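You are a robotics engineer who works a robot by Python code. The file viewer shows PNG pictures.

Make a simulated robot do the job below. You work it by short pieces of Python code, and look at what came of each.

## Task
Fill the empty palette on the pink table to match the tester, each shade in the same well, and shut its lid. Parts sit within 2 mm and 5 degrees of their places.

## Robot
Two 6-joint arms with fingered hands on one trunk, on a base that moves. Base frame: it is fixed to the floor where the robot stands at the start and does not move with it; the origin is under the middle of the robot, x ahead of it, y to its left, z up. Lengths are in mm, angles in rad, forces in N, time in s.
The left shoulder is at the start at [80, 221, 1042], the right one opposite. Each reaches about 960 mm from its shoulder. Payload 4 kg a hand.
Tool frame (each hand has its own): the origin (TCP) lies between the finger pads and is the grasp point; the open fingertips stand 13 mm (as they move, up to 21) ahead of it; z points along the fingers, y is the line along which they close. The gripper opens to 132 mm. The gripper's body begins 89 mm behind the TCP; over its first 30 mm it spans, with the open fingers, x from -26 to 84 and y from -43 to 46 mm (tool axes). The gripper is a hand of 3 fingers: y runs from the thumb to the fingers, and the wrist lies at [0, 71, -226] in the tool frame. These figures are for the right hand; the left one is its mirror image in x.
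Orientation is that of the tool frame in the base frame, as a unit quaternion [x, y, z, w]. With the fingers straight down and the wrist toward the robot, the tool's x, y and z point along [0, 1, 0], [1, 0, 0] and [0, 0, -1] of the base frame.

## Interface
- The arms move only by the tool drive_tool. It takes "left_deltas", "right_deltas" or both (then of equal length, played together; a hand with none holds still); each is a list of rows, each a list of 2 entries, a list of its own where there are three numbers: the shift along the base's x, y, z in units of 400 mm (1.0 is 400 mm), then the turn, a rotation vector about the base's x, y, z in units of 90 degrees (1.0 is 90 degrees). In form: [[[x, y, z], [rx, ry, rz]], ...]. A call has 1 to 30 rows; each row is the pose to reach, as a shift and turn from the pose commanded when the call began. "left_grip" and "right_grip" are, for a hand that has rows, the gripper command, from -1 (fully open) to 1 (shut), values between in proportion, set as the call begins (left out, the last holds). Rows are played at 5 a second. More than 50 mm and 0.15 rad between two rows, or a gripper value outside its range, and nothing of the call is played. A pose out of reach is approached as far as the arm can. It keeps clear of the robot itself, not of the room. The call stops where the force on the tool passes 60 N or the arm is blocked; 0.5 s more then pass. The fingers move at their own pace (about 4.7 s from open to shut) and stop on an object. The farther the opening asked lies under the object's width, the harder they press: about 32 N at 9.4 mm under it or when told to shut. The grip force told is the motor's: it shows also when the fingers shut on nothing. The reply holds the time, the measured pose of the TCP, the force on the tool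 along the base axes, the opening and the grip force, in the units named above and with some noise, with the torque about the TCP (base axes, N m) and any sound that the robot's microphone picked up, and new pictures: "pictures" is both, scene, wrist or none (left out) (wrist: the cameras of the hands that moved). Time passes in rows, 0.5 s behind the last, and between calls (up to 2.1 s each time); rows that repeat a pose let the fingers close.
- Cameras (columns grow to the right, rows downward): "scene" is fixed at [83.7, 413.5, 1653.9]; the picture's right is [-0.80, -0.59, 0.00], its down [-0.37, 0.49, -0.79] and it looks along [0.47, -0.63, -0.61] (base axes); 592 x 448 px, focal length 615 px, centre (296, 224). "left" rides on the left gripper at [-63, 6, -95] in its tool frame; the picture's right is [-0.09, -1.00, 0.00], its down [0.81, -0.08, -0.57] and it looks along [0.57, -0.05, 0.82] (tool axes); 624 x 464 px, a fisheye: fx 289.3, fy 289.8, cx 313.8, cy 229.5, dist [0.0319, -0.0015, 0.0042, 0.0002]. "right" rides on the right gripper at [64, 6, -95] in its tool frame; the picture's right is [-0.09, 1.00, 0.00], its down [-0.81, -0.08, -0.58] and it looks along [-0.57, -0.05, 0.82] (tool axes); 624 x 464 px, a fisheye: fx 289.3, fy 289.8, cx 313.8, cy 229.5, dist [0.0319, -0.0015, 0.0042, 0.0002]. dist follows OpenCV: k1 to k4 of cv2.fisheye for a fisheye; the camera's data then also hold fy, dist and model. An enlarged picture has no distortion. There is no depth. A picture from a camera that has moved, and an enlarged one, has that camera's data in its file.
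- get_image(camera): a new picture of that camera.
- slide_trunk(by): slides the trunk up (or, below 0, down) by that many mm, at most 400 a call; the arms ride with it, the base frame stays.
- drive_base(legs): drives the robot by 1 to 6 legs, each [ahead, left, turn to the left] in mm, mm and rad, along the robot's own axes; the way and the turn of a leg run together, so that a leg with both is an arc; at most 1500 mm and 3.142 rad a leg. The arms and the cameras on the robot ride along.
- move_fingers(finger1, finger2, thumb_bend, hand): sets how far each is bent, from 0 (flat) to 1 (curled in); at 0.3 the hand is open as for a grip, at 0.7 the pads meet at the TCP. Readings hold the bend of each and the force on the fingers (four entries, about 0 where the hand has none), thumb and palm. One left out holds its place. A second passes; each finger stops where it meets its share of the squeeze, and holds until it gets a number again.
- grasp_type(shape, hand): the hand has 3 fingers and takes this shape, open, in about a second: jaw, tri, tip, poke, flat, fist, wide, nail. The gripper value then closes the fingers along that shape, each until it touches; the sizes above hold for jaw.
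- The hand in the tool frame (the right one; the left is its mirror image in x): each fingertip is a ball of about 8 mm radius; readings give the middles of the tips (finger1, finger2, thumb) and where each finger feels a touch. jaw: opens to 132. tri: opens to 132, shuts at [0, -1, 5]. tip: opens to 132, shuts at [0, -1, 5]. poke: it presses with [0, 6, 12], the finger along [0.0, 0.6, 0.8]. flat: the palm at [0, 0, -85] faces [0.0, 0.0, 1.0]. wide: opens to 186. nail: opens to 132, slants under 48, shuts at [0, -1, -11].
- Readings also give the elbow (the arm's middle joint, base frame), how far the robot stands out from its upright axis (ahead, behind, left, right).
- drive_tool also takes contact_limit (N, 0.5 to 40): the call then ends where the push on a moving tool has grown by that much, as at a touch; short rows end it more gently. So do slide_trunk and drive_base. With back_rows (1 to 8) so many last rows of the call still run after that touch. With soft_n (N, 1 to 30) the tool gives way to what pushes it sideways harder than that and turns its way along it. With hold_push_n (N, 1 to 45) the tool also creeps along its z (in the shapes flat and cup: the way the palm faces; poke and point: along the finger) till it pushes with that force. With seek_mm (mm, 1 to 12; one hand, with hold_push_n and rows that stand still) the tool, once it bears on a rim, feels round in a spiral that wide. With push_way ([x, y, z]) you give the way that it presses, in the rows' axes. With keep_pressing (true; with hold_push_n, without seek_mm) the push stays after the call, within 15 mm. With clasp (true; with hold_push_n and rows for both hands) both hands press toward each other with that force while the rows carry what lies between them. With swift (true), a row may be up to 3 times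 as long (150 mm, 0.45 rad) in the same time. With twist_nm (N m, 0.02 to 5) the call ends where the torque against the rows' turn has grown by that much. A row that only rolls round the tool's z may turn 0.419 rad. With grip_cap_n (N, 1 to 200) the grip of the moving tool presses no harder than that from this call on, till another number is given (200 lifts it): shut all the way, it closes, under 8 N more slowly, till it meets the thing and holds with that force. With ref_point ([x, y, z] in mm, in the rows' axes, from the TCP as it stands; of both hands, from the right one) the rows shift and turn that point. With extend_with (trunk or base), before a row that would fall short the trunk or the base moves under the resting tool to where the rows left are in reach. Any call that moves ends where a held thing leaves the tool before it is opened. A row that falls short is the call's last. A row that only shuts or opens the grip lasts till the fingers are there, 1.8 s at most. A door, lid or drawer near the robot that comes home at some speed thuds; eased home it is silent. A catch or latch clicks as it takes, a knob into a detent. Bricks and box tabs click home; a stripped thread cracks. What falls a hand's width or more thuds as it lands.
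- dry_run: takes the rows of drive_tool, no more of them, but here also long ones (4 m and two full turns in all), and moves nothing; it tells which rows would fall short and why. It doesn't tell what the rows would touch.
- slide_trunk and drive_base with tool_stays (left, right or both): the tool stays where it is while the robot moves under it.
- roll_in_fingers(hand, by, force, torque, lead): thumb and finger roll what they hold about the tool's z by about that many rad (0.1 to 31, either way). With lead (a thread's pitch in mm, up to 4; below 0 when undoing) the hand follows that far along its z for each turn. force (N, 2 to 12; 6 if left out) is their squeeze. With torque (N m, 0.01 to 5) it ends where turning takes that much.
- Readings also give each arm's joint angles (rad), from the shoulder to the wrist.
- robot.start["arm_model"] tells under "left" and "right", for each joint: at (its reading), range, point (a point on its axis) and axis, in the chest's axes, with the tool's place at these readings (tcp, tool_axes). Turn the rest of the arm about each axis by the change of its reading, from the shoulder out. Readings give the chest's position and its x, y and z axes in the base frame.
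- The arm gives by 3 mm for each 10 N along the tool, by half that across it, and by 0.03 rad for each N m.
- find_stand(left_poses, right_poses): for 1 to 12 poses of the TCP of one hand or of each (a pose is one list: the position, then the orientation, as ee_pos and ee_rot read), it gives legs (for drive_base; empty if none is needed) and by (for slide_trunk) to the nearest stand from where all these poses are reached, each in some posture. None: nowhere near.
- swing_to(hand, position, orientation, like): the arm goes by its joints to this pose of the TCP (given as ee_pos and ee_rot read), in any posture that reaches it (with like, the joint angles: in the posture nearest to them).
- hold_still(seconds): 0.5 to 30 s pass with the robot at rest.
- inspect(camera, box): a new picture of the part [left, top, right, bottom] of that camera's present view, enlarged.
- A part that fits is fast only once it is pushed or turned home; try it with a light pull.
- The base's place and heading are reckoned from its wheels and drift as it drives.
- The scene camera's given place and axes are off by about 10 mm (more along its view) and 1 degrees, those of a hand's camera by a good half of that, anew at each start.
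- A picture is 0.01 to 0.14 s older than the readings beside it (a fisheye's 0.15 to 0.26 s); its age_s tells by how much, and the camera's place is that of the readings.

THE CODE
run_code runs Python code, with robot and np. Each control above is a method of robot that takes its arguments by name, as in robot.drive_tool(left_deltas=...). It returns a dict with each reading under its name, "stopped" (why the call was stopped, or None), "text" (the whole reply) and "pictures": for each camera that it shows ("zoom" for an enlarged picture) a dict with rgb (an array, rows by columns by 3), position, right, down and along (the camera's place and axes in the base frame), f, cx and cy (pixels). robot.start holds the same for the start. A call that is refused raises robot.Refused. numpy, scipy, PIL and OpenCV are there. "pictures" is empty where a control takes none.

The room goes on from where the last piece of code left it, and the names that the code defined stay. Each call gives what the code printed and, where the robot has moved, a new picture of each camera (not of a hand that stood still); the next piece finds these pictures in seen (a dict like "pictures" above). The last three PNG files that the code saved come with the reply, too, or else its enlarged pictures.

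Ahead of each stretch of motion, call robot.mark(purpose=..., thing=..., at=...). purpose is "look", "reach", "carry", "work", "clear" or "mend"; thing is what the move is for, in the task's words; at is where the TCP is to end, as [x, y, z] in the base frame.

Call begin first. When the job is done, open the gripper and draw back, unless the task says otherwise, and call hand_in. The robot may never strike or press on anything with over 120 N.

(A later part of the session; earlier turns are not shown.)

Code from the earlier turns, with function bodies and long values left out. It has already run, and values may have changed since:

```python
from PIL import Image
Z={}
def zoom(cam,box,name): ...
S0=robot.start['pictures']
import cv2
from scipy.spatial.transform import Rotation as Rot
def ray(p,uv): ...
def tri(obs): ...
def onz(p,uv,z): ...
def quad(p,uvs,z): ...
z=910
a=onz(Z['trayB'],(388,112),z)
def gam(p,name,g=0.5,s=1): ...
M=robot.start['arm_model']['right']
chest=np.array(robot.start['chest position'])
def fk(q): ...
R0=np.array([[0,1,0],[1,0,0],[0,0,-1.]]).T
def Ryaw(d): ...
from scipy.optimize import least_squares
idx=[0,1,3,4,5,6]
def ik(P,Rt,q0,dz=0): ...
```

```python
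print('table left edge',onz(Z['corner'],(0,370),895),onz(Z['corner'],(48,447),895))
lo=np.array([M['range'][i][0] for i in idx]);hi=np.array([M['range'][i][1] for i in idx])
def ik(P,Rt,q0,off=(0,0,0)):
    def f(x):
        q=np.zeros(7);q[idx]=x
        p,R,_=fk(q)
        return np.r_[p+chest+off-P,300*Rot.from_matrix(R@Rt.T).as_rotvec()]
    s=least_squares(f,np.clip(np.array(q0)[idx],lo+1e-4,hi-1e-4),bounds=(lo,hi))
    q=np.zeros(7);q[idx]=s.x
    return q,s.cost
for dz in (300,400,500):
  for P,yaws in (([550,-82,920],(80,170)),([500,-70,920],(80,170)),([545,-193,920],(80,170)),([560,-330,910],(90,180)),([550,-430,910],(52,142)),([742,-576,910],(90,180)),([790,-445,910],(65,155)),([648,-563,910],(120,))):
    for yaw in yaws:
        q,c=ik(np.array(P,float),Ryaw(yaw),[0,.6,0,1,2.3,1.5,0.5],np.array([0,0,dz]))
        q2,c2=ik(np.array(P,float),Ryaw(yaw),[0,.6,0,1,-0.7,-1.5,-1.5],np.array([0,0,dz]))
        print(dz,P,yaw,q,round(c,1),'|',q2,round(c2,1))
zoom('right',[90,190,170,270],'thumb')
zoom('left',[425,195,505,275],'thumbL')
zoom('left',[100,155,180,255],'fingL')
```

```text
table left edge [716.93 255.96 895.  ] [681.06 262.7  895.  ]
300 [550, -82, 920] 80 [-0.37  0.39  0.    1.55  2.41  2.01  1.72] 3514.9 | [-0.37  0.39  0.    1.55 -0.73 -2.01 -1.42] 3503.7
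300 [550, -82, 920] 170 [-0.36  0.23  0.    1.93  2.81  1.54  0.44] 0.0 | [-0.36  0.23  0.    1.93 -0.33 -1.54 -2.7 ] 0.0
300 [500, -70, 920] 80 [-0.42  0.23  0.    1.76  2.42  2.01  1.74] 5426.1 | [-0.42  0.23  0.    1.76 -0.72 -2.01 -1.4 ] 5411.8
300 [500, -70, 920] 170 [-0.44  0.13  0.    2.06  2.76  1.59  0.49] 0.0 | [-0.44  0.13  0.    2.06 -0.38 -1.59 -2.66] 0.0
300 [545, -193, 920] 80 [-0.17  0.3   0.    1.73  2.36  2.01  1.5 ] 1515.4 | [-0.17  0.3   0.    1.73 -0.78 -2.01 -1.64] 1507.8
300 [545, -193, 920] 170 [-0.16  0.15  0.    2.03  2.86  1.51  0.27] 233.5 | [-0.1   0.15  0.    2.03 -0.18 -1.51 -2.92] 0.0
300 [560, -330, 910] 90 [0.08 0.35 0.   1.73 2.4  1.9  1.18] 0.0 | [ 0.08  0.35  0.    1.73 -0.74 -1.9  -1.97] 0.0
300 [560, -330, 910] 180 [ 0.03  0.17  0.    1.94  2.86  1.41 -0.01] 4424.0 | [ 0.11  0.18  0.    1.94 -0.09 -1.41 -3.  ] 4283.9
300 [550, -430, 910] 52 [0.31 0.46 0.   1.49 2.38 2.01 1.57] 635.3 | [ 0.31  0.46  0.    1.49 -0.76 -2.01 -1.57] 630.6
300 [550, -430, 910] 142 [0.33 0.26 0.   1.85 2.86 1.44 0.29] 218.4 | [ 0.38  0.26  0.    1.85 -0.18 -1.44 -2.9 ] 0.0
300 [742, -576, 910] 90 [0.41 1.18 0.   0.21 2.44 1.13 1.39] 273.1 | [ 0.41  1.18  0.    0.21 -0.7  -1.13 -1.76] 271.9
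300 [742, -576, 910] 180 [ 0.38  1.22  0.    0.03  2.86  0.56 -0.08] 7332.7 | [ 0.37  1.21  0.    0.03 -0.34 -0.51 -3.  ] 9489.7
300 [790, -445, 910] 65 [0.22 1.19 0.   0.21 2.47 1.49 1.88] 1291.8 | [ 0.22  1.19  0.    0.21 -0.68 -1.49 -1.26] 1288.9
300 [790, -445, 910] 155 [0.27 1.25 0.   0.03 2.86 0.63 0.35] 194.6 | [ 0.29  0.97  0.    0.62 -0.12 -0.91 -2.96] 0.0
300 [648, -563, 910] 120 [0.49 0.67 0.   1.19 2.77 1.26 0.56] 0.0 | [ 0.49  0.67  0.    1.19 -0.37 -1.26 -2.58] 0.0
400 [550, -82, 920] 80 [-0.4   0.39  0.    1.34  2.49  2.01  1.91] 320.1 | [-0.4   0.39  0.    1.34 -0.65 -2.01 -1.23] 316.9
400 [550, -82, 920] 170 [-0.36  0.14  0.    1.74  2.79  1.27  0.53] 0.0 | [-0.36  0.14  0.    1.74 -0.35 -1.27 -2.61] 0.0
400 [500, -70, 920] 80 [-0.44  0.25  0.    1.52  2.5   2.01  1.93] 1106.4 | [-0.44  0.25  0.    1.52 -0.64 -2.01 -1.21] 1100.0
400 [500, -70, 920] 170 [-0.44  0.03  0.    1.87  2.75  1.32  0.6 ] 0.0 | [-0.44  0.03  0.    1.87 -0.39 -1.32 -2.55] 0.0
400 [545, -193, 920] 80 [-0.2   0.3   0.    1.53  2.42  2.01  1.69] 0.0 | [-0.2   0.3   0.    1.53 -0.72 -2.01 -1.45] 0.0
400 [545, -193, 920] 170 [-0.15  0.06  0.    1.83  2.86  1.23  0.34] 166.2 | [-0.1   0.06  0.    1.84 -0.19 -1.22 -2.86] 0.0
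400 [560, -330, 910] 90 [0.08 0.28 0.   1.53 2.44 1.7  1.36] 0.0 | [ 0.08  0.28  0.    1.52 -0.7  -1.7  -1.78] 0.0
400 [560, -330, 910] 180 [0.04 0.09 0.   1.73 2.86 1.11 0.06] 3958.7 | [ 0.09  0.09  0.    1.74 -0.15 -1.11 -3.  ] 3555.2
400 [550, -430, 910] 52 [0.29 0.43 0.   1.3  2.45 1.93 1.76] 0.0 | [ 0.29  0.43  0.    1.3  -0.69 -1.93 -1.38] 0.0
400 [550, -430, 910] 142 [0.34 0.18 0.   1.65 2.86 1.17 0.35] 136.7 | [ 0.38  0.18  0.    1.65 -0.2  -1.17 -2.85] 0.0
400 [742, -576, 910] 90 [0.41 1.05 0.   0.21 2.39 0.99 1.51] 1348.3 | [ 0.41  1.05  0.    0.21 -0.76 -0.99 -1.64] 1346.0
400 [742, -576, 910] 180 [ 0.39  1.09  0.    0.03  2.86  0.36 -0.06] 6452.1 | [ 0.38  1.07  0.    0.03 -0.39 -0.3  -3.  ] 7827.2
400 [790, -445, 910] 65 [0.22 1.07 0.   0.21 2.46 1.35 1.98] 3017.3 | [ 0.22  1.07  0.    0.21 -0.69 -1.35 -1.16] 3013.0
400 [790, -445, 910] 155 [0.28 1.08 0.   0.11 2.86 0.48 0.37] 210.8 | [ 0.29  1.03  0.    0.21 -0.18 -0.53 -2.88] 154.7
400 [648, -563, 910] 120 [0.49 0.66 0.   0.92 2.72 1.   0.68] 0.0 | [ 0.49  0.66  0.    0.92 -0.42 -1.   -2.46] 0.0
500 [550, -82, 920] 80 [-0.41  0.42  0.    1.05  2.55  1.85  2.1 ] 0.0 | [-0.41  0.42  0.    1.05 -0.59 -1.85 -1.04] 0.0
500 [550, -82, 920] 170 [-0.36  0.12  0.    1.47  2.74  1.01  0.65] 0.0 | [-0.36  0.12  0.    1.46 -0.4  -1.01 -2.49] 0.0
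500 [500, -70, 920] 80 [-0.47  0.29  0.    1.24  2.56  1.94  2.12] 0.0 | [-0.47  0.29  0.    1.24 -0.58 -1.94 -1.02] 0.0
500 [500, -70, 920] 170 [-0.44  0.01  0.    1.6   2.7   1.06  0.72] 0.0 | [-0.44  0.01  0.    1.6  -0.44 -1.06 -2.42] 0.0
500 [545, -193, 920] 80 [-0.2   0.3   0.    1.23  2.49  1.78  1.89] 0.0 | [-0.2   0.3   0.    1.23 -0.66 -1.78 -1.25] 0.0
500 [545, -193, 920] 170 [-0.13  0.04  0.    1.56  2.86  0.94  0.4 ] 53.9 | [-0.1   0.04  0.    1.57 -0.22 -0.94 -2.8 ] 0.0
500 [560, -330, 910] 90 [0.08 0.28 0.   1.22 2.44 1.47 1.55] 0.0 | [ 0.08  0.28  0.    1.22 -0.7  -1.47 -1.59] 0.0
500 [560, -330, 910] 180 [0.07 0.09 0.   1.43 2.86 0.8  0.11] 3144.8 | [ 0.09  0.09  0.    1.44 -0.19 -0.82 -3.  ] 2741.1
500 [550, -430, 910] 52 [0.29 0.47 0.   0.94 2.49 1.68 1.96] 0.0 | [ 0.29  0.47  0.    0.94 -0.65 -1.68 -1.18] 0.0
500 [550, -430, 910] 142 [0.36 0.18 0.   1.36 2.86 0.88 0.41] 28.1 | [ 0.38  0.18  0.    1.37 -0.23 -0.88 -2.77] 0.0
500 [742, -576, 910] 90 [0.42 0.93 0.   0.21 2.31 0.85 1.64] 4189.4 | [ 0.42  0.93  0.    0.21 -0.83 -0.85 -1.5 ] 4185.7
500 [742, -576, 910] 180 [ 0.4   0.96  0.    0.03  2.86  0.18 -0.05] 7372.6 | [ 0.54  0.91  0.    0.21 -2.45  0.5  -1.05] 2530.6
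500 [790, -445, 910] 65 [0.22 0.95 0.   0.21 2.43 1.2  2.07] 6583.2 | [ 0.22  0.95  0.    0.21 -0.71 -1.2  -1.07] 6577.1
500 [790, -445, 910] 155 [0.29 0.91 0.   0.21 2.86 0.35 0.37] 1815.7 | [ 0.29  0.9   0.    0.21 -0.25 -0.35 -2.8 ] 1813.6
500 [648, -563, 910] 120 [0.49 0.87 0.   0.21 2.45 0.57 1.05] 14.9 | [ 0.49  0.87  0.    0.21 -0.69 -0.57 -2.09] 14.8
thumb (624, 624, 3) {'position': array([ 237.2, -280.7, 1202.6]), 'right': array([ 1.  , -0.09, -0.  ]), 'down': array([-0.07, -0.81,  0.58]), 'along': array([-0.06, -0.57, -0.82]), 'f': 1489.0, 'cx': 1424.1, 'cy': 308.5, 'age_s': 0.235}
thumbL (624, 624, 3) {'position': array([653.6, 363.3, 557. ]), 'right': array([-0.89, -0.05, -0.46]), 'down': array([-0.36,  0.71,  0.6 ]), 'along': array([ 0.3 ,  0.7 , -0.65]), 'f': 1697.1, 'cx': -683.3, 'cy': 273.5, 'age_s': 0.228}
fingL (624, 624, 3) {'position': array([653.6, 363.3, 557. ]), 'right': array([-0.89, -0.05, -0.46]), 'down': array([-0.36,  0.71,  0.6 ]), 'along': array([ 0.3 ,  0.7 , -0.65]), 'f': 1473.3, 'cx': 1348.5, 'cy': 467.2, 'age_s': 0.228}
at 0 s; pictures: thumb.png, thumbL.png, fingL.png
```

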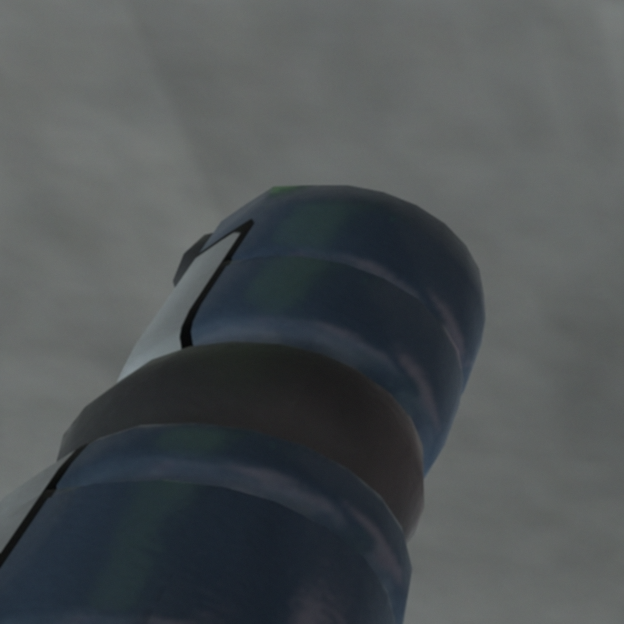

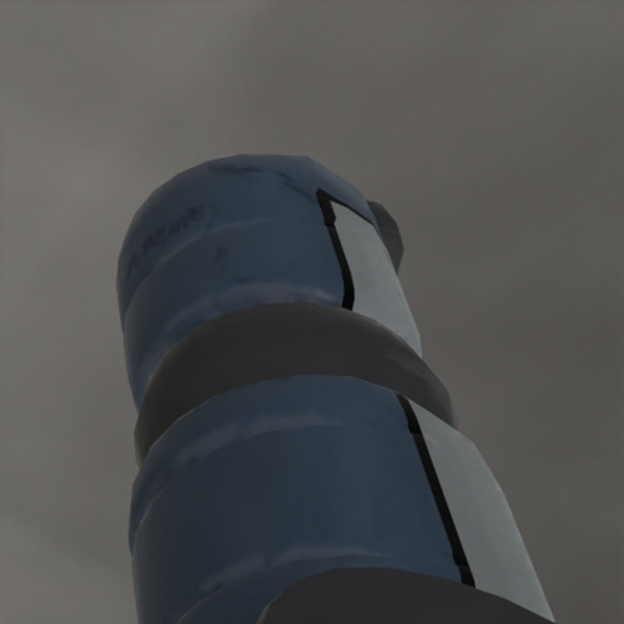

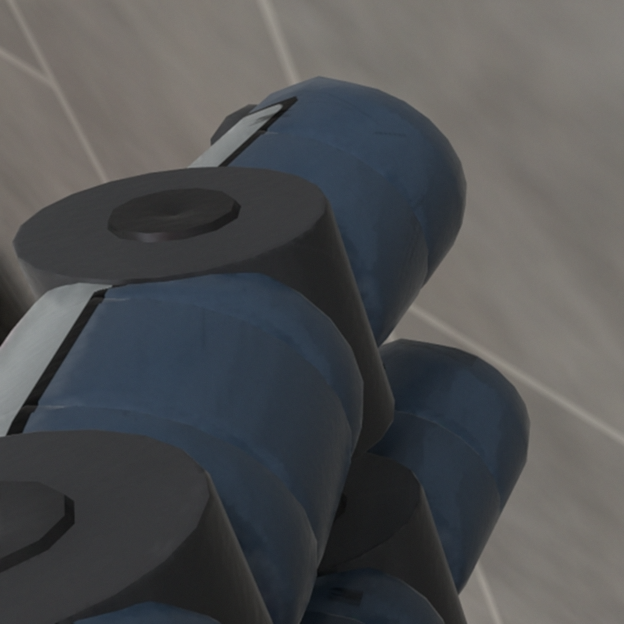

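```python
poses=[([550,-82,975],80),([503,-58,975],80),([503,-58,915],80),([545,-193,975],80),([490,-170,1000],80),([742,-576,905],90),([790,-445,905],65),([648,-563,905],120),([750,-507,905],80),([550,-430,960],52),([480,-500,905],80),([490,-100,915],170)]
qs=[0,.6,0,1,2.3,1.5,1.5]
def score(sx,sy,dz,verbose=False):
    m=[]
    for P,yaw in poses:
        q,c=ik(np.array(P,float),Ryaw(yaw),qs,np.array([sx-80,sy+221,dz]))
        mm=min(2.007-q[5],(q[3]-0.25)/2,2.862-q[4]+(0.2 if yaw>150 else 0))-np.sqrt(c)/100
        m.append(mm)
        if verbose: print(P,yaw,q,round(c,1))
    return min(m)
res=[]
for dz in (440,480,520):
  for sx in (180,220,260,300):
    for sy in (-260,-220,-180,-140,-100):
        res.append((round(score(sx,sy,dz),3),sx,sy,dz))
res.sort(reverse=True)
for r in res[:14]: print(r)
score(*res[0][1:],True)
zoom('left',[400,250,624,464],'leftside')
# lid angle
h=onz(Z['pal'],(137,273),912)
o,d=ray(Z['pal'],(91,137))
for zt in (1000,1010,1015,1020):
    t=onz(Z['pal'],(91,137),zt);print(h,t,np.linalg.norm(t-h))
```

```text
(np.float64(-0.141), 300, -100, 520)
(np.float64(-0.183), 260, -140, 520)
(np.float64(-0.198), 260, -100, 480)
(np.float64(-0.214), 300, -100, 480)
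(np.float64(-0.216), 300, -140, 520)
(np.float64(-0.287), 260, -100, 520)
(np.float64(-0.287), 220, -180, 520)
(np.float64(-0.293), 260, -180, 520)
(np.float64(-0.296), 220, -140, 480)
(np.float64(-0.311), 220, -100, 480)
(np.float64(-0.32), 220, -100, 440)
(np.float64(-0.327), 260, -140, 480)
(np.float64(-0.333), 300, -180, 520)
(np.float64(-0.333), 220, -220, 520)
[550, -82, 975] 80 [-0.32 -0.28  0.    1.99  2.48  1.99  1.88] 0.0
[503, -58, 975] 80 [-0.45 -0.4   0.    2.06  2.53  2.01  2.02] 69.0
[503, -58, 915] 80 [-0.48 -0.36  0.    1.87  2.57  1.92  2.14] 0.0
[545, -193, 975] 80 [ 0.09 -0.33  0.    2.02  2.44  1.72  1.56] 0.0
[490, -170, 1000] 80 [ 0.   -0.49  0.    2.2   2.44  1.79  1.61] 0.0
[742, -576, 905] 90 [0.75 0.84 0.   0.21 2.31 0.69 1.39] 133.1
[790, -445, 905] 65 [0.5  0.83 0.   0.21 2.35 1.12 1.89] 46.5
[648, -563, 905] 120 [0.87 0.4  0.   0.96 2.86 0.68 0.34] 196.9
[750, -507, 905] 80 [0.63 0.73 0.   0.41 2.35 0.95 1.53] 0.0
[550, -430, 960] 52 [0.75 0.05 0.   1.61 2.44 1.59 1.44] 0.0
[480, -500, 905] 80 [1.05 0.01 0.   1.5  2.63 1.   0.87] 0.0
[490, -100, 915] 170 [-0.11 -0.68  0.    2.04  2.86  0.71  0.43] 0.0
leftside (624, 624, 3) {'position': array([653.6, 363.3, 557. ]), 'right': array([-0.89, -0.05, -0.46]), 'down': array([-0.36,  0.71,  0.6 ]), 'along': array([ 0.3 ,  0.7 , -0.65]), 'f': 301.2, 'cx': -22.1, 'cy': -22.1, 'age_s': 0.228}
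[598.15 -55.68 912.  ] [ 635.8   -65.96 1000.  ] 96.26620185972423
[598.15 -55.68 912.  ] [ 627.36  -58.63 1010.  ] 102.30210344170888
[598.15 -55.68 912.  ] [ 623.14  -54.96 1015.  ] 105.98952091492175
[598.15 -55.68 912.  ] [ 618.92  -51.3  1020.  ] 110.06526512196534
at 0 s; pictures: leftside.png
```

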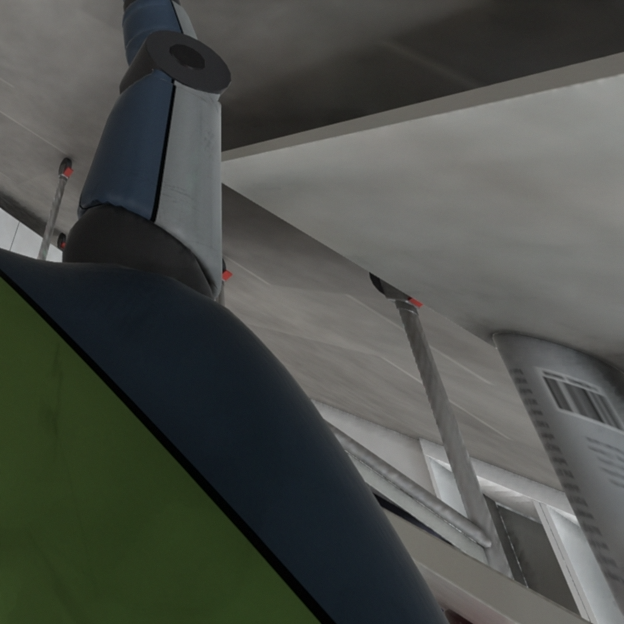

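```python
robot.mark(purpose='reach',thing='first shade pan',at=[231.6,-343.4,1107.1])
r=robot.grasp_type(shape='tip',hand='right')
print(r['text'])
```

```text
time: 0.9
left_ee_pos: [688.3, 443.4, 481.5]
left_ee_rot: [0.686, 0.684, 0.224, 0.104]
left_contact_force: [-0.8, -0.2, -0.5]
left_moment: [0.04, 0.03, 0.0]
left_finger_gap: 131.7
left_gripper_force: 0.1
left_shape: jaw
left_bend: [0.3, 0.3, 0.3]
left_finger forces: [0.0, 0.0, 0.0, 0.0, 0.0, 0.0]
left_fingertips: [[-11.7, 74.2, 5.4], [12.1, 74.1, 5.2], [-0.4, -75.0, 4.0]]
left_joint angles: [0.311, 0.648, 0.0, 0.881, -0.216, -1.702, -0.262]
left_elbow: [324.3, 299.8, 768.9]
right_ee_pos: [231.4, -343.3, 1106.7]
right_ee_rot: [0.707, 0.707, -0.001, -0.002]
right_contact_force: [0.2, 0.3, -0.3]
right_moment: [-0.02, -0.01, -0.04]
right_finger_gap: 132.1
right_gripper_force: 0.0
right_shape: tip
right_bend: [0.3, 0.3, 0.3]
right_finger forces: [0.0, 0.0, 0.0, 0.0, 0.1, 0.1]
right_fingertips: [[12.6, 74.1, 3.9], [-11.3, 73.6, 5.1], [-0.6, -75.1, 4.3]]
right_joint angles: [0.511, 1.393, 0.0, 2.231, 0.354, 2.005, -0.251]
right_elbow: [410.7, -406.3, 1015.6]
trunk travel left (down, up): [-294.0, 546.0]
robot x, y, heading: [-1.2, -0.7, -0.0]
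stands out: [769.0, 290.0, 465.0, 480.0]
chest position: [3.2, -0.4, 1042.9]
chest axes: [[1.0, 0.0, -0.0031], [0.0, 1.0, 0.0002], [0.0031, -0.0002, 1.0]]
at 1 s; pictures: scene
```

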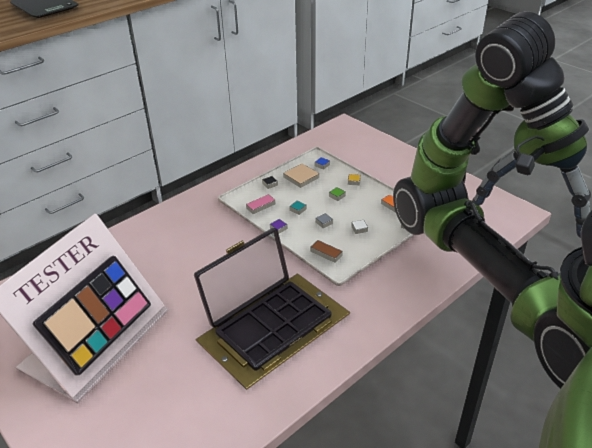

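```python
print('right leg foot',onz(S0['scene'],(464,443),0))
print('left leg?',onz(S0['left'],(572,15),0))
print('white base corner',onz(Z['leftside'],(205,163),30),onz(Z['leftside'],(623,76),30),'column',onz(Z['leftside'],(560,350),30))
zoom('left',[500,0,624,110],'leg')
def Rt(yaw,tilt=0): return Ryaw(yaw)@Rot.from_euler('y',-tilt,degrees=True).as_matrix()
print(Rt(80,10))
for th,bx,by in ((0.2,0,0),(0.25,0,0),(0.6,60,-45),(0.6,80,-50)):
    Rb=Rot.from_euler('z',th).as_matrix()
    f=lambda p:Rb@np.array(p,float)+[bx,by,0]
    print(th,'Rsh',f([80,-221,0]),'Lsh',f([80,221,0]),'Lel',f([324,300,0]),'Lw',f([646,403,0]),'Lhand',f([688,443,0]),'Rel',f([410,-406,0]))
for sx,sy,dz in ((250,-182,500),(270,-187,500),(270,-187,530)):
  for tilt in (0,8):
    print(sx,sy,dz,tilt)
    for P,yaw in poses:
        q,c=ik(np.array(P,float),Rt(yaw,tilt),qs,np.array([sx-80,sy+221,dz]))
        print('  ',P,yaw,q,round(c,1))
```

```text
right leg foot [ 305.53 -734.22    0.  ]
left leg? [493.63 286.7    0.  ]
white base corner [ 157.12 1288.35   30.  ] [ 26.53 663.36  30.  ] column [-576.03 1344.03   30.  ]
leg (624, 624, 3) {'position': array([653.6, 363.6, 557. ]), 'right': array([-0.89, -0.05, -0.46]), 'down': array([-0.36,  0.71,  0.6 ]), 'along': array([ 0.3 ,  0.7 , -0.65]), 'f': 380.2, 'cx': -191.4, 'cy': 815.1, 'age_s': 0.225}
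[[-0.97  0.17  0.17]
 [ 0.17  0.98 -0.03]
 [-0.17  0.   -0.98]]
0.2 Rsh [ 122.31 -200.7     0.  ] Lsh [ 34.5  232.49   0.  ] Lel [257.94 358.39   0.  ] Lw [553.06 523.31   0.  ] Lhand [586.28 570.85   0.  ] Rel [ 482.49 -316.45    0.  ]
0.25 Rsh [ 132.19 -194.34    0.  ] Lsh [ 22.84 233.92   0.  ] Lel [239.71 370.83   0.  ] Lw [526.21 550.29   0.  ] Lhand [557.01 599.44   0.  ] Rel [ 497.7  -291.94    0.  ]
0.6 Rsh [ 250.81 -182.23    0.  ] Lsh [  1.24 182.57   0.  ] Lel [158.02 385.54   0.  ] Lw [365.62 652.37   0.  ] Lhand [377.69 709.1    0.  ] Rel [ 627.63 -148.58    0.  ]
0.6 Rsh [ 270.81 -187.23    0.  ] Lsh [ 21.24 177.57   0.  ] Lel [178.02 380.54   0.  ] Lw [385.62 647.37   0.  ] Lhand [397.69 704.1    0.  ] Rel [ 647.63 -153.58    0.  ]
250 -182 500 0
   [550, -82, 975] 80 [-0.45 -0.12  0.    1.85  2.53  2.01  1.98] 632.7
   [503, -58, 975] 80 [-0.56 -0.23  0.    1.93  2.59  2.01  2.1 ] 1325.8
   [503, -58, 915] 80 [-0.61 -0.17  0.    1.75  2.62  2.01  2.22] 163.6
   [545, -193, 975] 80 [-0.19 -0.18  0.    1.96  2.44  1.96  1.72] 0.0
   [490, -170, 1000] 80 [-0.28 -0.33  0.    2.14  2.45  2.01  1.78] 123.7
   [742, -576, 905] 90 [0.58 0.78 0.   0.36 2.37 0.88 1.41] 0.0
   [790, -445, 905] 65 [0.34 0.86 0.   0.21 2.4  1.25 1.98] 36.1
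   [648, -563, 905] 120 [0.72 0.29 0.   1.2  2.86 0.84 0.44] 0.0
   [750, -507, 905] 80 [0.46 0.65 0.   0.63 2.4  1.16 1.55] 0.0
   [550, -430, 960] 52 [0.51 0.03 0.   1.7  2.43 1.79 1.59] 0.0
   [480, -500, 905] 80 [ 0.8  -0.09  0.    1.67  2.54  1.19  1.06] 0.0
   [490, -100, 915] 170 [-0.51 -0.5   0.    2.02  2.64  1.01  0.84] 0.0
250 -182 500 8
   [550, -82, 975] 80 [-0.53 -0.16  0.    1.91  2.47  2.01  2.1 ] 183.7
   [503, -58, 975] 80 [-0.65 -0.26  0.    1.98  2.53  2.01  2.23] 693.4
   [503, -58, 915] 80 [-0.7  -0.21  0.    1.79  2.57  2.01  2.35] 18.5
   [545, -193, 975] 80 [-0.23 -0.26  0.    2.02  2.42  1.87  1.84] 0.0
   [490, -170, 1000] 80 [-0.38 -0.38  0.    2.18  2.42  2.    1.93] 0.0
   [742, -576, 905] 90 [0.61 0.6  0.   0.71 2.49 0.88 1.32] 0.0
   [790, -445, 905] 65 [0.33 0.65 0.   0.61 2.4  1.3  1.95] 0.0
   [648, -563, 905] 120 [0.72 0.26 0.   1.22 2.86 0.78 0.52] 435.1
   [750, -507, 905] 80 [0.48 0.5  0.   0.87 2.44 1.12 1.55] 0.0
   [550, -430, 960] 52 [ 0.5  -0.05  0.    1.78  2.42  1.69  1.68] 0.0
   [480, -500, 905] 80 [ 0.86 -0.16  0.    1.72  2.62  1.06  1.08] 0.0
   [490, -100, 915] 170 [-0.37 -0.55  0.    2.04  2.81  0.85  0.73] 0.0
270 -187 500 0
   [550, -82, 975] 80 [-0.49 -0.18  0.    1.9   2.54  2.01  2.02] 821.4
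   [503, -58, 975] 80 [-0.6  -0.28  0.    1.97  2.61  2.01  2.15] 1577.1
   [503, -58, 915] 80 [-0.65 -0.21  0.    1.78  2.64  2.01  2.27] 269.0
   [545, -193, 975] 80 [-0.22 -0.23  0.    2.    2.44  1.98  1.75] 0.0
   [490, -170, 1000] 80 [-0.31 -0.39  0.    2.18  2.47  2.01  1.82] 177.6
   [742, -576, 905] 90 [0.59 0.63 0.   0.66 2.44 0.98 1.29] 0.0
   [790, -445, 905] 65 [0.34 0.72 0.   0.48 2.43 1.36 1.88] 0.0
   [648, -563, 905] 120 [0.74 0.24 0.   1.27 2.86 0.86 0.42] 5.9
   [750, -507, 905] 80 [0.47 0.54 0.   0.81 2.42 1.21 1.49] 0.0
   [550, -430, 960] 52 [ 0.53 -0.02  0.    1.75  2.43  1.78  1.57] 0.0
   [480, -500, 905] 80 [ 0.83 -0.14  0.    1.71  2.56  1.17  1.03] 0.0
   [490, -100, 915] 170 [-0.59 -0.54  0.    2.04  2.6   1.03  0.93] 0.0
270 -187 500 8
   [550, -82, 975] 80 [-0.57 -0.21  0.    1.95  2.49  2.01  2.14] 308.1
   [503, -58, 975] 80 [-0.69 -0.31  0.    2.01  2.56  2.01  2.28] 921.3
   [503, -58, 915] 80 [-0.74 -0.25  0.    1.82  2.59  2.01  2.4 ] 73.2
   [545, -193, 975] 80 [-0.27 -0.31  0.    2.06  2.42  1.89  1.88] 0.0
   [490, -170, 1000] 80 [-0.42 -0.44  0.    2.22  2.43  2.01  1.98] 4.3
   [742, -576, 905] 90 [0.63 0.51 0.   0.86 2.53 0.92 1.26] 0.0
   [790, -445, 905] 65 [0.33 0.54 0.   0.8  2.41 1.36 1.89] 0.0
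   [648, -563, 905] 120 [0.74 0.21 0.   1.29 2.86 0.8  0.51] 549.5
   [750, -507, 905] 80 [0.49 0.42 0.   0.99 2.45 1.15 1.51] 0.0
   [550, -430, 960] 52 [ 0.51 -0.11  0.    1.83  2.43  1.68  1.67] 0.0
   [480, -500, 905] 80 [ 0.9  -0.2   0.    1.76  2.64  1.04  1.04] 0.0
   [490, -100, 915] 170 [-0.45 -0.59  0.    2.06  2.75  0.85  0.83] 0.0
270 -187 530 0
   [550, -82, 975] 80 [-0.51 -0.15  0.    1.81  2.56  2.01  2.08] 288.8
   [503, -58, 975] 80 [-0.62 -0.24  0.    1.87  2.63  2.01  2.21] 799.8
   [503, -58, 915] 80 [-0.68 -0.17  0.    1.68  2.66  2.01  2.32] 15.8
   [545, -193, 975] 80 [-0.22 -0.24  0.    1.92  2.46  1.91  1.81] 0.0
   [490, -170, 1000] 80 [-0.35 -0.37  0.    2.09  2.48  2.01  1.89] 12.5
   [742, -576, 905] 90 [0.59 0.81 0.   0.21 2.29 0.79 1.53] 0.0
   [790, -445, 905] 65 [0.34 0.81 0.   0.21 2.39 1.21 2.01] 43.4
   [648, -563, 905] 120 [0.74 0.26 0.   1.16 2.86 0.76 0.44] 0.0
   [750, -507, 905] 80 [0.47 0.61 0.   0.6  2.38 1.11 1.59] 0.0
   [550, -430, 960] 52 [ 0.53 -0.02  0.    1.67  2.44  1.72  1.63] 0.0
   [480, -500, 905] 80 [ 0.83 -0.12  0.    1.61  2.53  1.1   1.09] 0.0
   [490, -100, 915] 170 [-0.59 -0.52  0.    1.94  2.57  0.96  0.99] 0.0
270 -187 530 8
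   [550, -82, 975] 80 [-0.59 -0.19  0.    1.86  2.51  2.01  2.2 ] 44.9
   [503, -58, 975] 80 [-0.72 -0.28  0.    1.91  2.57  2.01  2.34] 386.7
   [503, -58, 915] 80 [-0.76 -0.22  0.    1.72  2.61  1.99  2.46] 0.0
   [545, -193, 975] 80 [-0.27 -0.31  0.    1.97  2.44  1.82  1.94] 0.0
   [490, -170, 1000] 80 [-0.43 -0.43  0.    2.13  2.45  1.95  2.05] 0.0
   [742, -576, 905] 90 [0.63 0.56 0.   0.67 2.46 0.81 1.37] 0.0
   [790, -445, 905] 65 [0.33 0.61 0.   0.58 2.39 1.25 1.99] 0.0
   [648, -563, 905] 120 [0.75 0.23 0.   1.17 2.86 0.7  0.52] 418.7
   [750, -507, 905] 80 [0.49 0.46 0.   0.84 2.41 1.06 1.6 ] 0.0
   [550, -430, 960] 52 [ 0.51 -0.11  0.    1.75  2.43  1.62  1.73] 0.0
   [480, -500, 905] 80 [ 0.9  -0.19  0.    1.66  2.61  0.96  1.09] 0.0
   [490, -100, 915] 170 [-0.45 -0.57  0.    1.96  2.72  0.78  0.88] 0.0
at 1 s; pictures: leg.png
```

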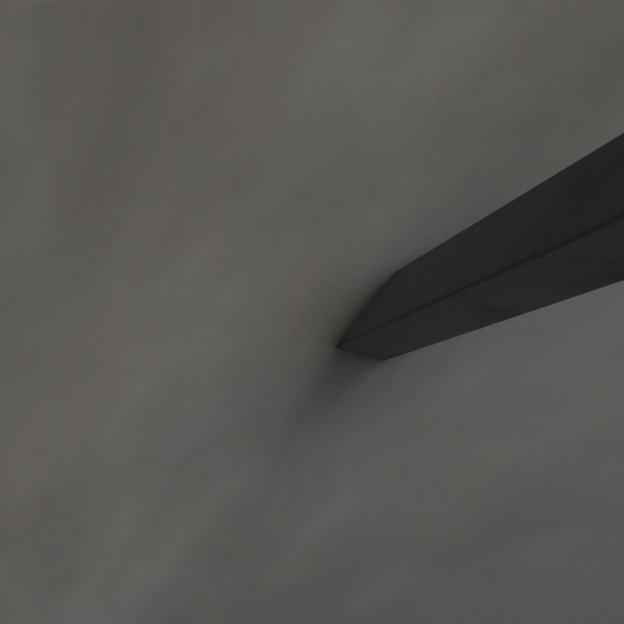

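```python
def proj(p,X):
    X=np.asarray(X,float);d=X-p['position']
    c=np.stack([d@p['right'],d@p['down'],d@p['along']],-1)
    if p.get('model')=='fisheye':
        r=np.hypot(c[...,0],c[...,1]);th=np.arctan2(r,c[...,2]);k=p['dist']
        td=th*(1+k[0]*th**2+k[1]*th**4+k[2]*th**6+k[3]*th**8)
        return np.stack([p['f']*td*c[...,0]/r+p['cx'],p['fy']*td*c[...,1]/r+p['cy']],-1)
    return np.stack([p['f']*c[...,0]/c[...,2]+p['cx'],p['f']*c[...,1]/c[...,2]+p['cy']],-1)
def pano(p,az0,az1,el0,el1,name,s=7):
    az,el=np.meshgrid(np.radians(np.arange(az0,az1,-1/s)),np.radians(np.arange(el0,el1,-1/s)))
    D=np.stack([np.cos(el)*np.cos(az),np.cos(el)*np.sin(az),np.sin(el)],-1)
    uv=proj(p,p['position']+1000*D).astype(np.float32)
    Image.fromarray(cv2.remap(p['rgb'],uv[...,0],uv[...,1],cv2.INTER_CUBIC)).save(name+'.png')
pano(S0['left'],160,20,20,-70,'pano')
```

```text
at 1 s; pictures: pano.png
```

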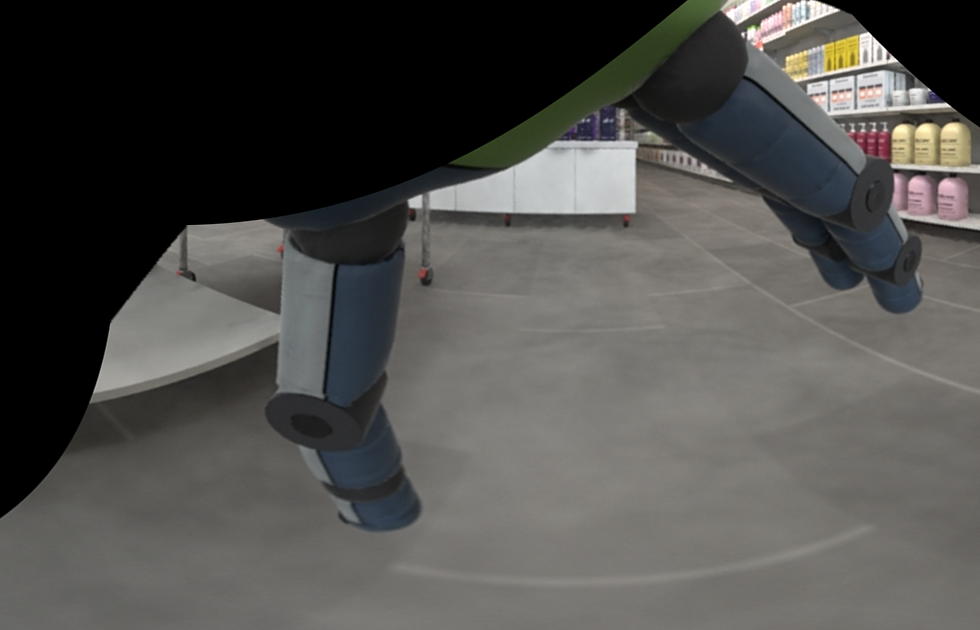

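```python
def st(r,full=False):
    ks=['time','stopped','right_ee_pos','right_ee_rot','right_contact_force','right_moment','right_finger_gap','right_gripper_force','right_finger forces','right_fingertips','right_joint angles','chest position']
    if full: ks+=['left_ee_pos','left_elbow','left_contact_force','right_elbow','robot x, y, heading','stands out','trunk travel left (down, up)','chest axes']
    for k in ks: print(' ',k,r.get(k))
    for k in r:
        if k not in robot.start: print(' *',k,r[k])
robot.mark(purpose='reach',thing='shade pans on the tray',at=[295,-290,1607])
r=robot.drive_base(legs=[[0,0,0.22]])
st(r,True)
p=r['pictures']['scene'];print({a:b for a,b in p.items() if a!='rgb'})
```

```text
time 2.2
  stopped None
  right_ee_pos [301.8, -284.1, 1107.2]
  right_ee_rot [0.625, 0.781, -0.002, -0.001]
  right_contact_force [-0.4, 0.2, -0.3]
  right_moment [0.03, -0.02, -0.01]
  right_finger_gap 132.1
  right_gripper_force 0.1
  right_finger forces [0.1, 0.0, 0.0, 0.0, 0.1, 0.0]
  right_fingertips [[12.6, 74.1, 3.9], [-11.3, 73.6, 5.1], [-0.6, -75.1, 4.3]]
  right_joint angles [0.511, 1.393, 0.0, 2.231, 0.354, 2.004, -0.251]
  chest position [3.2, -0.2, 1042.9]
  left_ee_pos [574.6, 582.7, 481.7]
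  left_elbow [252.9, 363.8, 767.3]
  left_contact_force [0.1, -0.6, 0.6]
  right_elbow [487.1, -306.9, 1013.1]
  robot x, y, heading [0.3, -2.6, 0.221]
  stands out [769.0, 290.0, 464.0, 480.0]
  trunk travel left (down, up) [-294.0, 546.0]
  chest axes [[0.9755, 0.2199, -0.003], [-0.2199, 0.9755, 0.0007], [0.003, 0.0, 1.0]]
{'position': array([  83.7,  413.5, 1653.9]), 'right': array([-0.8 , -0.59,  0.  ]), 'down': array([-0.37,  0.49, -0.79]), 'along': array([ 0.47, -0.63, -0.61]), 'f': 615.4, 'cx': 296.0, 'cy': 224.0, 'age_s': 0.034}
at 2 s; pictures: scene, right, left
```

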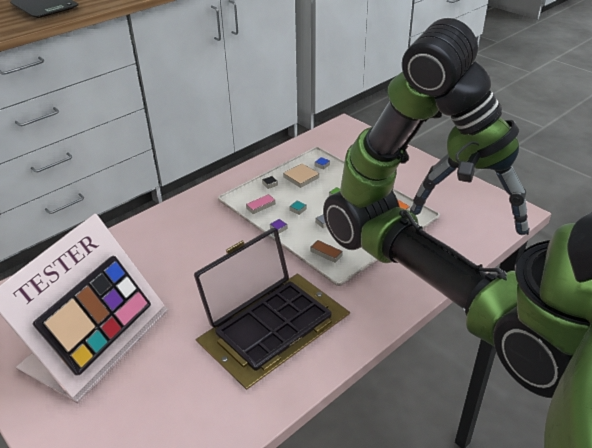

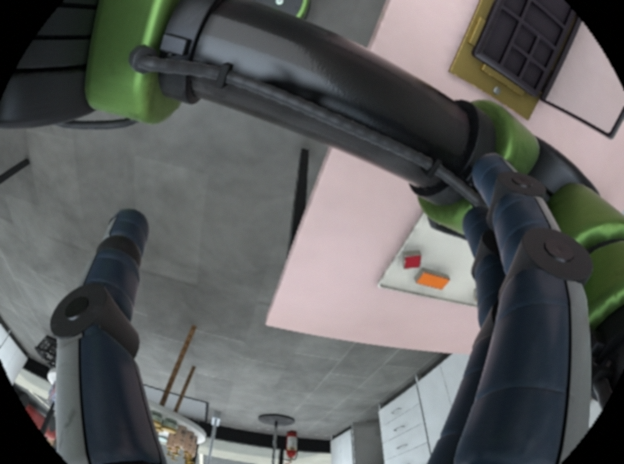

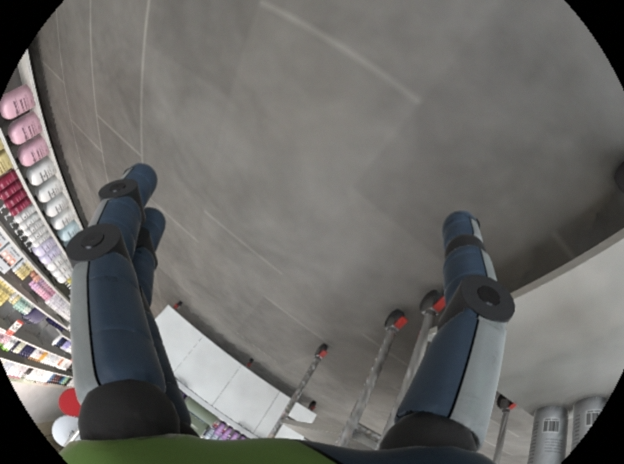

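```python
S1=dict(seen)
print('red',onz(S1['right'],(412,262),908))
for z in (30,100,150,200,250):
    a,b=onz(S0['left'],(505,362),z),onz(S0['left'],(620,292),z)
    c,d=onz(S1['left'],(515,291),z),onz(S1['left'],(620,231),z)
    u=(b-a)/np.linalg.norm(b-a)
    print(z,a,b,c,d,np.cross(u,c-a)[2],np.cross(u,d-a)[2])
qs=[0,.3,0,1.3,-0.7,-1.5,-1.5]
poses=[([545,-80,950],80),([545,-193,950],80),([485,-165,950],80),([497,-120,915],170),([503,-58,950],170),([742,-576,905],90),([790,-445,905],65),([648,-563,905],120),([750,-507,905],80),([550,-430,950],52),([480,-500,905],80)]
def score(sx,sy,dz,tilt,verbose=False):
    m=[]
    for P,yaw in poses:
        q,c=ik(np.array(P,float),Rt(yaw,tilt),qs,np.array([sx-80,sy+221,dz]))
        mm=min(2.007+q[5],(q[3]-0.25)/3,3.0+q[6])-np.sqrt(c)/100
        m.append(mm)
        if verbose: print(P,yaw,q,round(c,1))
    return min(m)
for tilt in (0,10):
  res=[]
  for dz in (460,500,530):
    for sx in (200,240,280):
      for sy in (-200,-170,-140,-110):
        res.append((round(float(score(sx,sy,dz,tilt)),3),sx,sy,dz))
  res.sort(reverse=True)
  print(tilt,res[:8])
  score(*res[0][1:],tilt,True)
```

```text
red [ 463.64 -462.41  908.  ]
30 [ 162.77 1181.81   30.  ] [ 88.36 734.5   30.  ] [137.5  920.36  30.  ] [ 83.06 633.04  30.  ] 17.9792317702824 11.419290112126959
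100 [ 227.96 1073.09  100.  ] [163.44 685.19 100.  ] [193.15 864.35 100.  ] [145.93 615.19 100.  ] -0.09264388586181838 -5.781411353027053
150 [274.53 995.43 150.  ] [217.07 649.97 150.  ] [232.89 824.35 150.  ] [190.84 602.44 150.  ] -13.001126497393248 -18.067626685279976
200 [321.1  917.77 200.  ] [270.7  614.75 200.  ] [272.64 784.34 200.  ] [235.75 589.68 200.  ] -25.90960910892493 -30.35384201753292
250 [367.67 840.12 250.  ] [324.32 579.54 250.  ] [312.38 744.33 250.  ] [280.66 576.93 250.  ] -38.81809172045642 -42.64005734978588
0 [(-0.062, 280, -170, 530), (-0.08, 280, -140, 500), (-0.098, 280, -110, 500), (-0.117, 280, -140, 530), (-0.123, 280, -200, 530), (-0.127, 240, -110, 460), (-0.129, 280, -110, 460), (-0.138, 240, -170, 500)]
[545, -80, 950] 80 [-0.51 -0.18  0.    1.78 -0.58 -2.01 -1.03] 24.5
[545, -193, 950] 80 [-0.17 -0.27  0.    1.87 -0.67 -1.82 -1.33] 0.0
[485, -165, 950] 80 [-0.33 -0.41  0.    1.97 -0.63 -1.89 -1.17] 0.0
[497, -120, 915] 170 [-0.4  -0.57  0.    1.97 -0.49 -0.85 -2.34] 0.0
[503, -58, 950] 170 [-0.69 -0.49  0.    2.03 -0.57 -1.11 -2.13] 0.0
[742, -576, 905] 90 [ 0.63  0.81  0.    0.21 -0.85 -0.76 -1.64] 0.7
[790, -445, 905] 65 [ 0.37  0.81  0.    0.21 -0.76 -1.19 -1.15] 24.3
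[648, -563, 905] 120 [ 0.79  0.27  0.    1.14 -0.25 -0.74 -2.76] 0.0
[750, -507, 905] 80 [ 0.51  0.6   0.    0.6  -0.76 -1.09 -1.58] 0.0
[550, -430, 950] 52 [ 0.58 -0.02  0.    1.64 -0.7  -1.66 -1.54] 0.0
[480, -500, 905] 80 [ 0.89 -0.11  0.    1.59 -0.59 -1.07 -2.11] 0.0
10 [(0.043, 280, -170, 530), (0.016, 280, -140, 500), (0.01, 240, -170, 500), (0.006, 280, -140, 530), (-0.013, 280, -200, 530), (-0.017, 240, -140, 500), (-0.024, 240, -200, 530), (-0.037, 240, -140, 460)]
[545, -80, 950] 80 [-0.61 -0.24  0.    1.84 -0.63 -1.96 -0.86] 0.0
[545, -193, 950] 80 [-0.22 -0.37  0.    1.94 -0.71 -1.7  -1.16] 0.0
[485, -165, 950] 80 [-0.43 -0.49  0.    2.02 -0.67 -1.8  -0.97] 0.0
[497, -120, 915] 170 [-0.17 -0.61  0.    1.98 -0.15 -0.66 -2.65] 0.0
[503, -58, 950] 170 [-0.53 -0.57  0.    2.06 -0.42 -0.89 -2.2 ] 0.0
[742, -576, 905] 90 [ 0.67  0.55  0.    0.69 -0.65 -0.77 -1.81] 0.0
[790, -445, 905] 65 [ 0.37  0.55  0.    0.69 -0.76 -1.23 -1.18] 0.0
[648, -563, 905] 120 [ 0.87  0.25  0.    1.16  0.02 -0.69 -2.91] 0.0
[750, -507, 905] 80 [ 0.53  0.43  0.    0.88 -0.71 -1.02 -1.57] 0.0
[550, -430, 950] 52 [ 0.57 -0.13  0.    1.73 -0.71 -1.53 -1.41] 0.0
[480, -500, 905] 80 [ 0.97 -0.18  0.    1.65 -0.47 -0.9  -2.12] 0.0
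at 2 s; pictures: none, as the robot has not moved
```

```python
r=robot.slide_trunk(by=255)
print(r['stopped'],r['left_contact_force'],r['left_joint angles'])
if not r['stopped']:
    r=robot.slide_trunk(by=255)
st(r,True)
```

```text
None [-0.3, -0.9, 0.7] [0.311, 0.646, 0.0, 0.883, -0.216, -1.702, -0.262]
  time 9.6
  stopped None
  right_ee_pos [303.9, -284.3, 1616.6]
  right_ee_rot [0.625, 0.781, -0.002, -0.001]
  right_contact_force [0.0, 0.1, 0.5]
  right_moment [-0.03, 0.01, 0.02]
  right_finger_gap 132.1
  right_gripper_force 0.0
  right_finger forces [0.0, 0.0, 0.1, 0.0, 0.0, 0.1]
  right_fingertips [[12.6, 74.1, 3.9], [-11.3, 73.6, 5.1], [-0.6, -75.1, 4.3]]
  right_joint angles [0.513, 1.393, 0.0, 2.232, 0.354, 2.002, -0.253]
  chest position [5.6, 0.4, 1551.5]
  left_ee_pos [574.4, 583.7, 990.6]
  left_elbow [250.4, 364.2, 1276.3]
  left_contact_force [-0.1, 0.1, 0.3]
  right_elbow [489.3, -304.2, 1523.8]
  robot x, y, heading [0.3, -2.5, 0.221]
  stands out [769.0, 290.0, 465.0, 480.0]
  trunk travel left (down, up) [-804.0, 36.0]
  chest axes [[0.9756, 0.2194, -0.0032], [-0.2194, 0.9756, 0.0002], [0.0032, 0.0005, 1.0]]
at 10 s; pictures: scene, right, left
```

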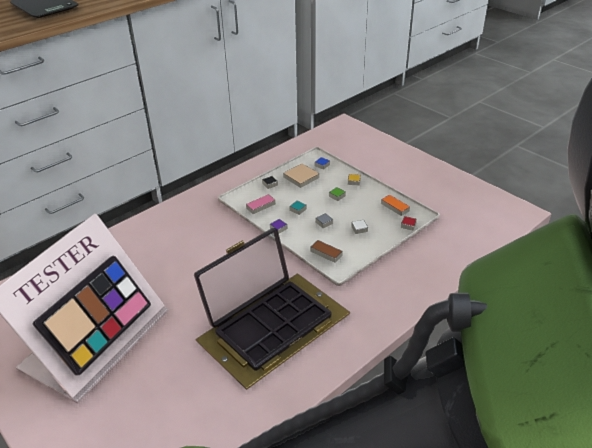

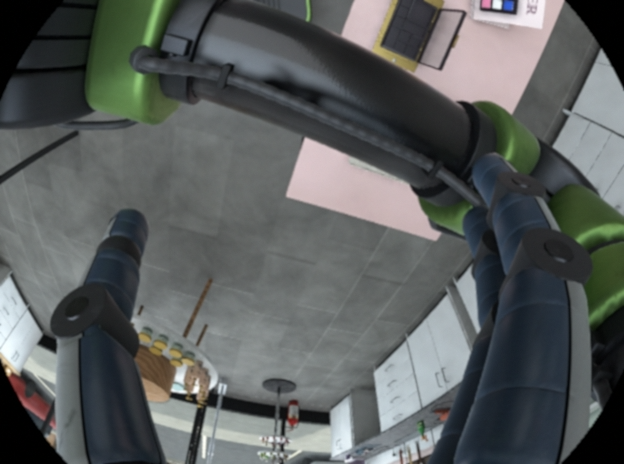

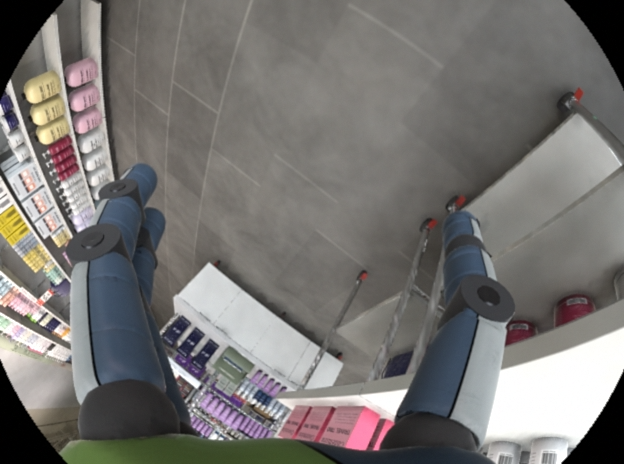

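```python
S2=dict(seen)
for z in (850,900,950): print(z,onz(S2['left'],(620,305),z),onz(S2['left'],(510,347),z))
print('corner',onz(S2['left'],(577,110),90))
pix=dict(blue=(322,161),beige=(301,174),black=(269,180),yellow=(354,178),green=(337,192),pink=(260,203),teal=(298,206),grey=(324,219),white=(359,226),purple=(278,224),brown=(326,249),orange=(395,203),red=(409,221))
def zq(cam,box):
    return robot.inspect(camera=cam,box=[int(round(b)) for b in box])['pictures']['zoom']
ZS={n:zq('scene',[u-48,v-36,u+48,v+36]) for n,(u,v) in pix.items()}
ZS['palA']=zq('scene',[205,295,301,367]);ZS['palB']=zq('scene',[245,272,341,344])
t=[ZS[n]['rgb'][124:324,166:426] for n in pix]+[np.zeros((200,260,3),np.uint8)]*3
Image.fromarray(np.vstack([np.hstack(t[i*4:i*4+4]) for i in range(4)])).save('pans.png')
r=robot.drive_base(legs=[[65,-40,0.33]])
st(r,True)
```

```text
850 [279.27 607.15 850.  ] [311.53 750.48 850.  ]
900 [343.68 581.92 900.  ] [368.49 692.18 900.  ]
950 [408.08 556.69 950.  ] [425.45 633.88 950.  ]
corner [142.23 531.66  90.  ]
  time 11.6
  stopped None
  right_ee_pos [457.5, -179.4, 1617.0]
  right_ee_rot [0.485, 0.875, -0.002, -0.001]
  right_contact_force [-0.1, -0.9, -0.1]
  right_moment [0.0, -0.02, -0.01]
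  right_finger_gap 132.1
  right_gripper_force 0.1
  right_finger forces [0.1, 0.1, 0.1, 0.1, 0.0, 0.1]
  right_fingertips [[12.6, 74.1, 3.9], [-11.3, 73.6, 5.1], [-0.6, -75.1, 4.3]]
  right_joint angles [0.513, 1.393, 0.0, 2.231, 0.354, 2.002, -0.253]
  chest position [80.1, -9.7, 1551.4]
  left_ee_pos [427.0, 729.2, 991.4]
  left_elbow [190.9, 411.8, 1273.3]
  left_contact_force [0.5, -0.2, -1.1]
  right_elbow [635.6, -142.8, 1526.1]
  robot x, y, heading [76.3, -15.5, 0.56]
  stands out [771.0, 290.0, 465.0, 480.0]
  trunk travel left (down, up) [-804.0, 36.0]
  chest axes [[0.8482, 0.5296, -0.0043], [-0.5296, 0.8482, 0.0001], [0.0037, 0.0022, 1.0]]
at 12 s; pictures: scene, right, left, pans.png
```

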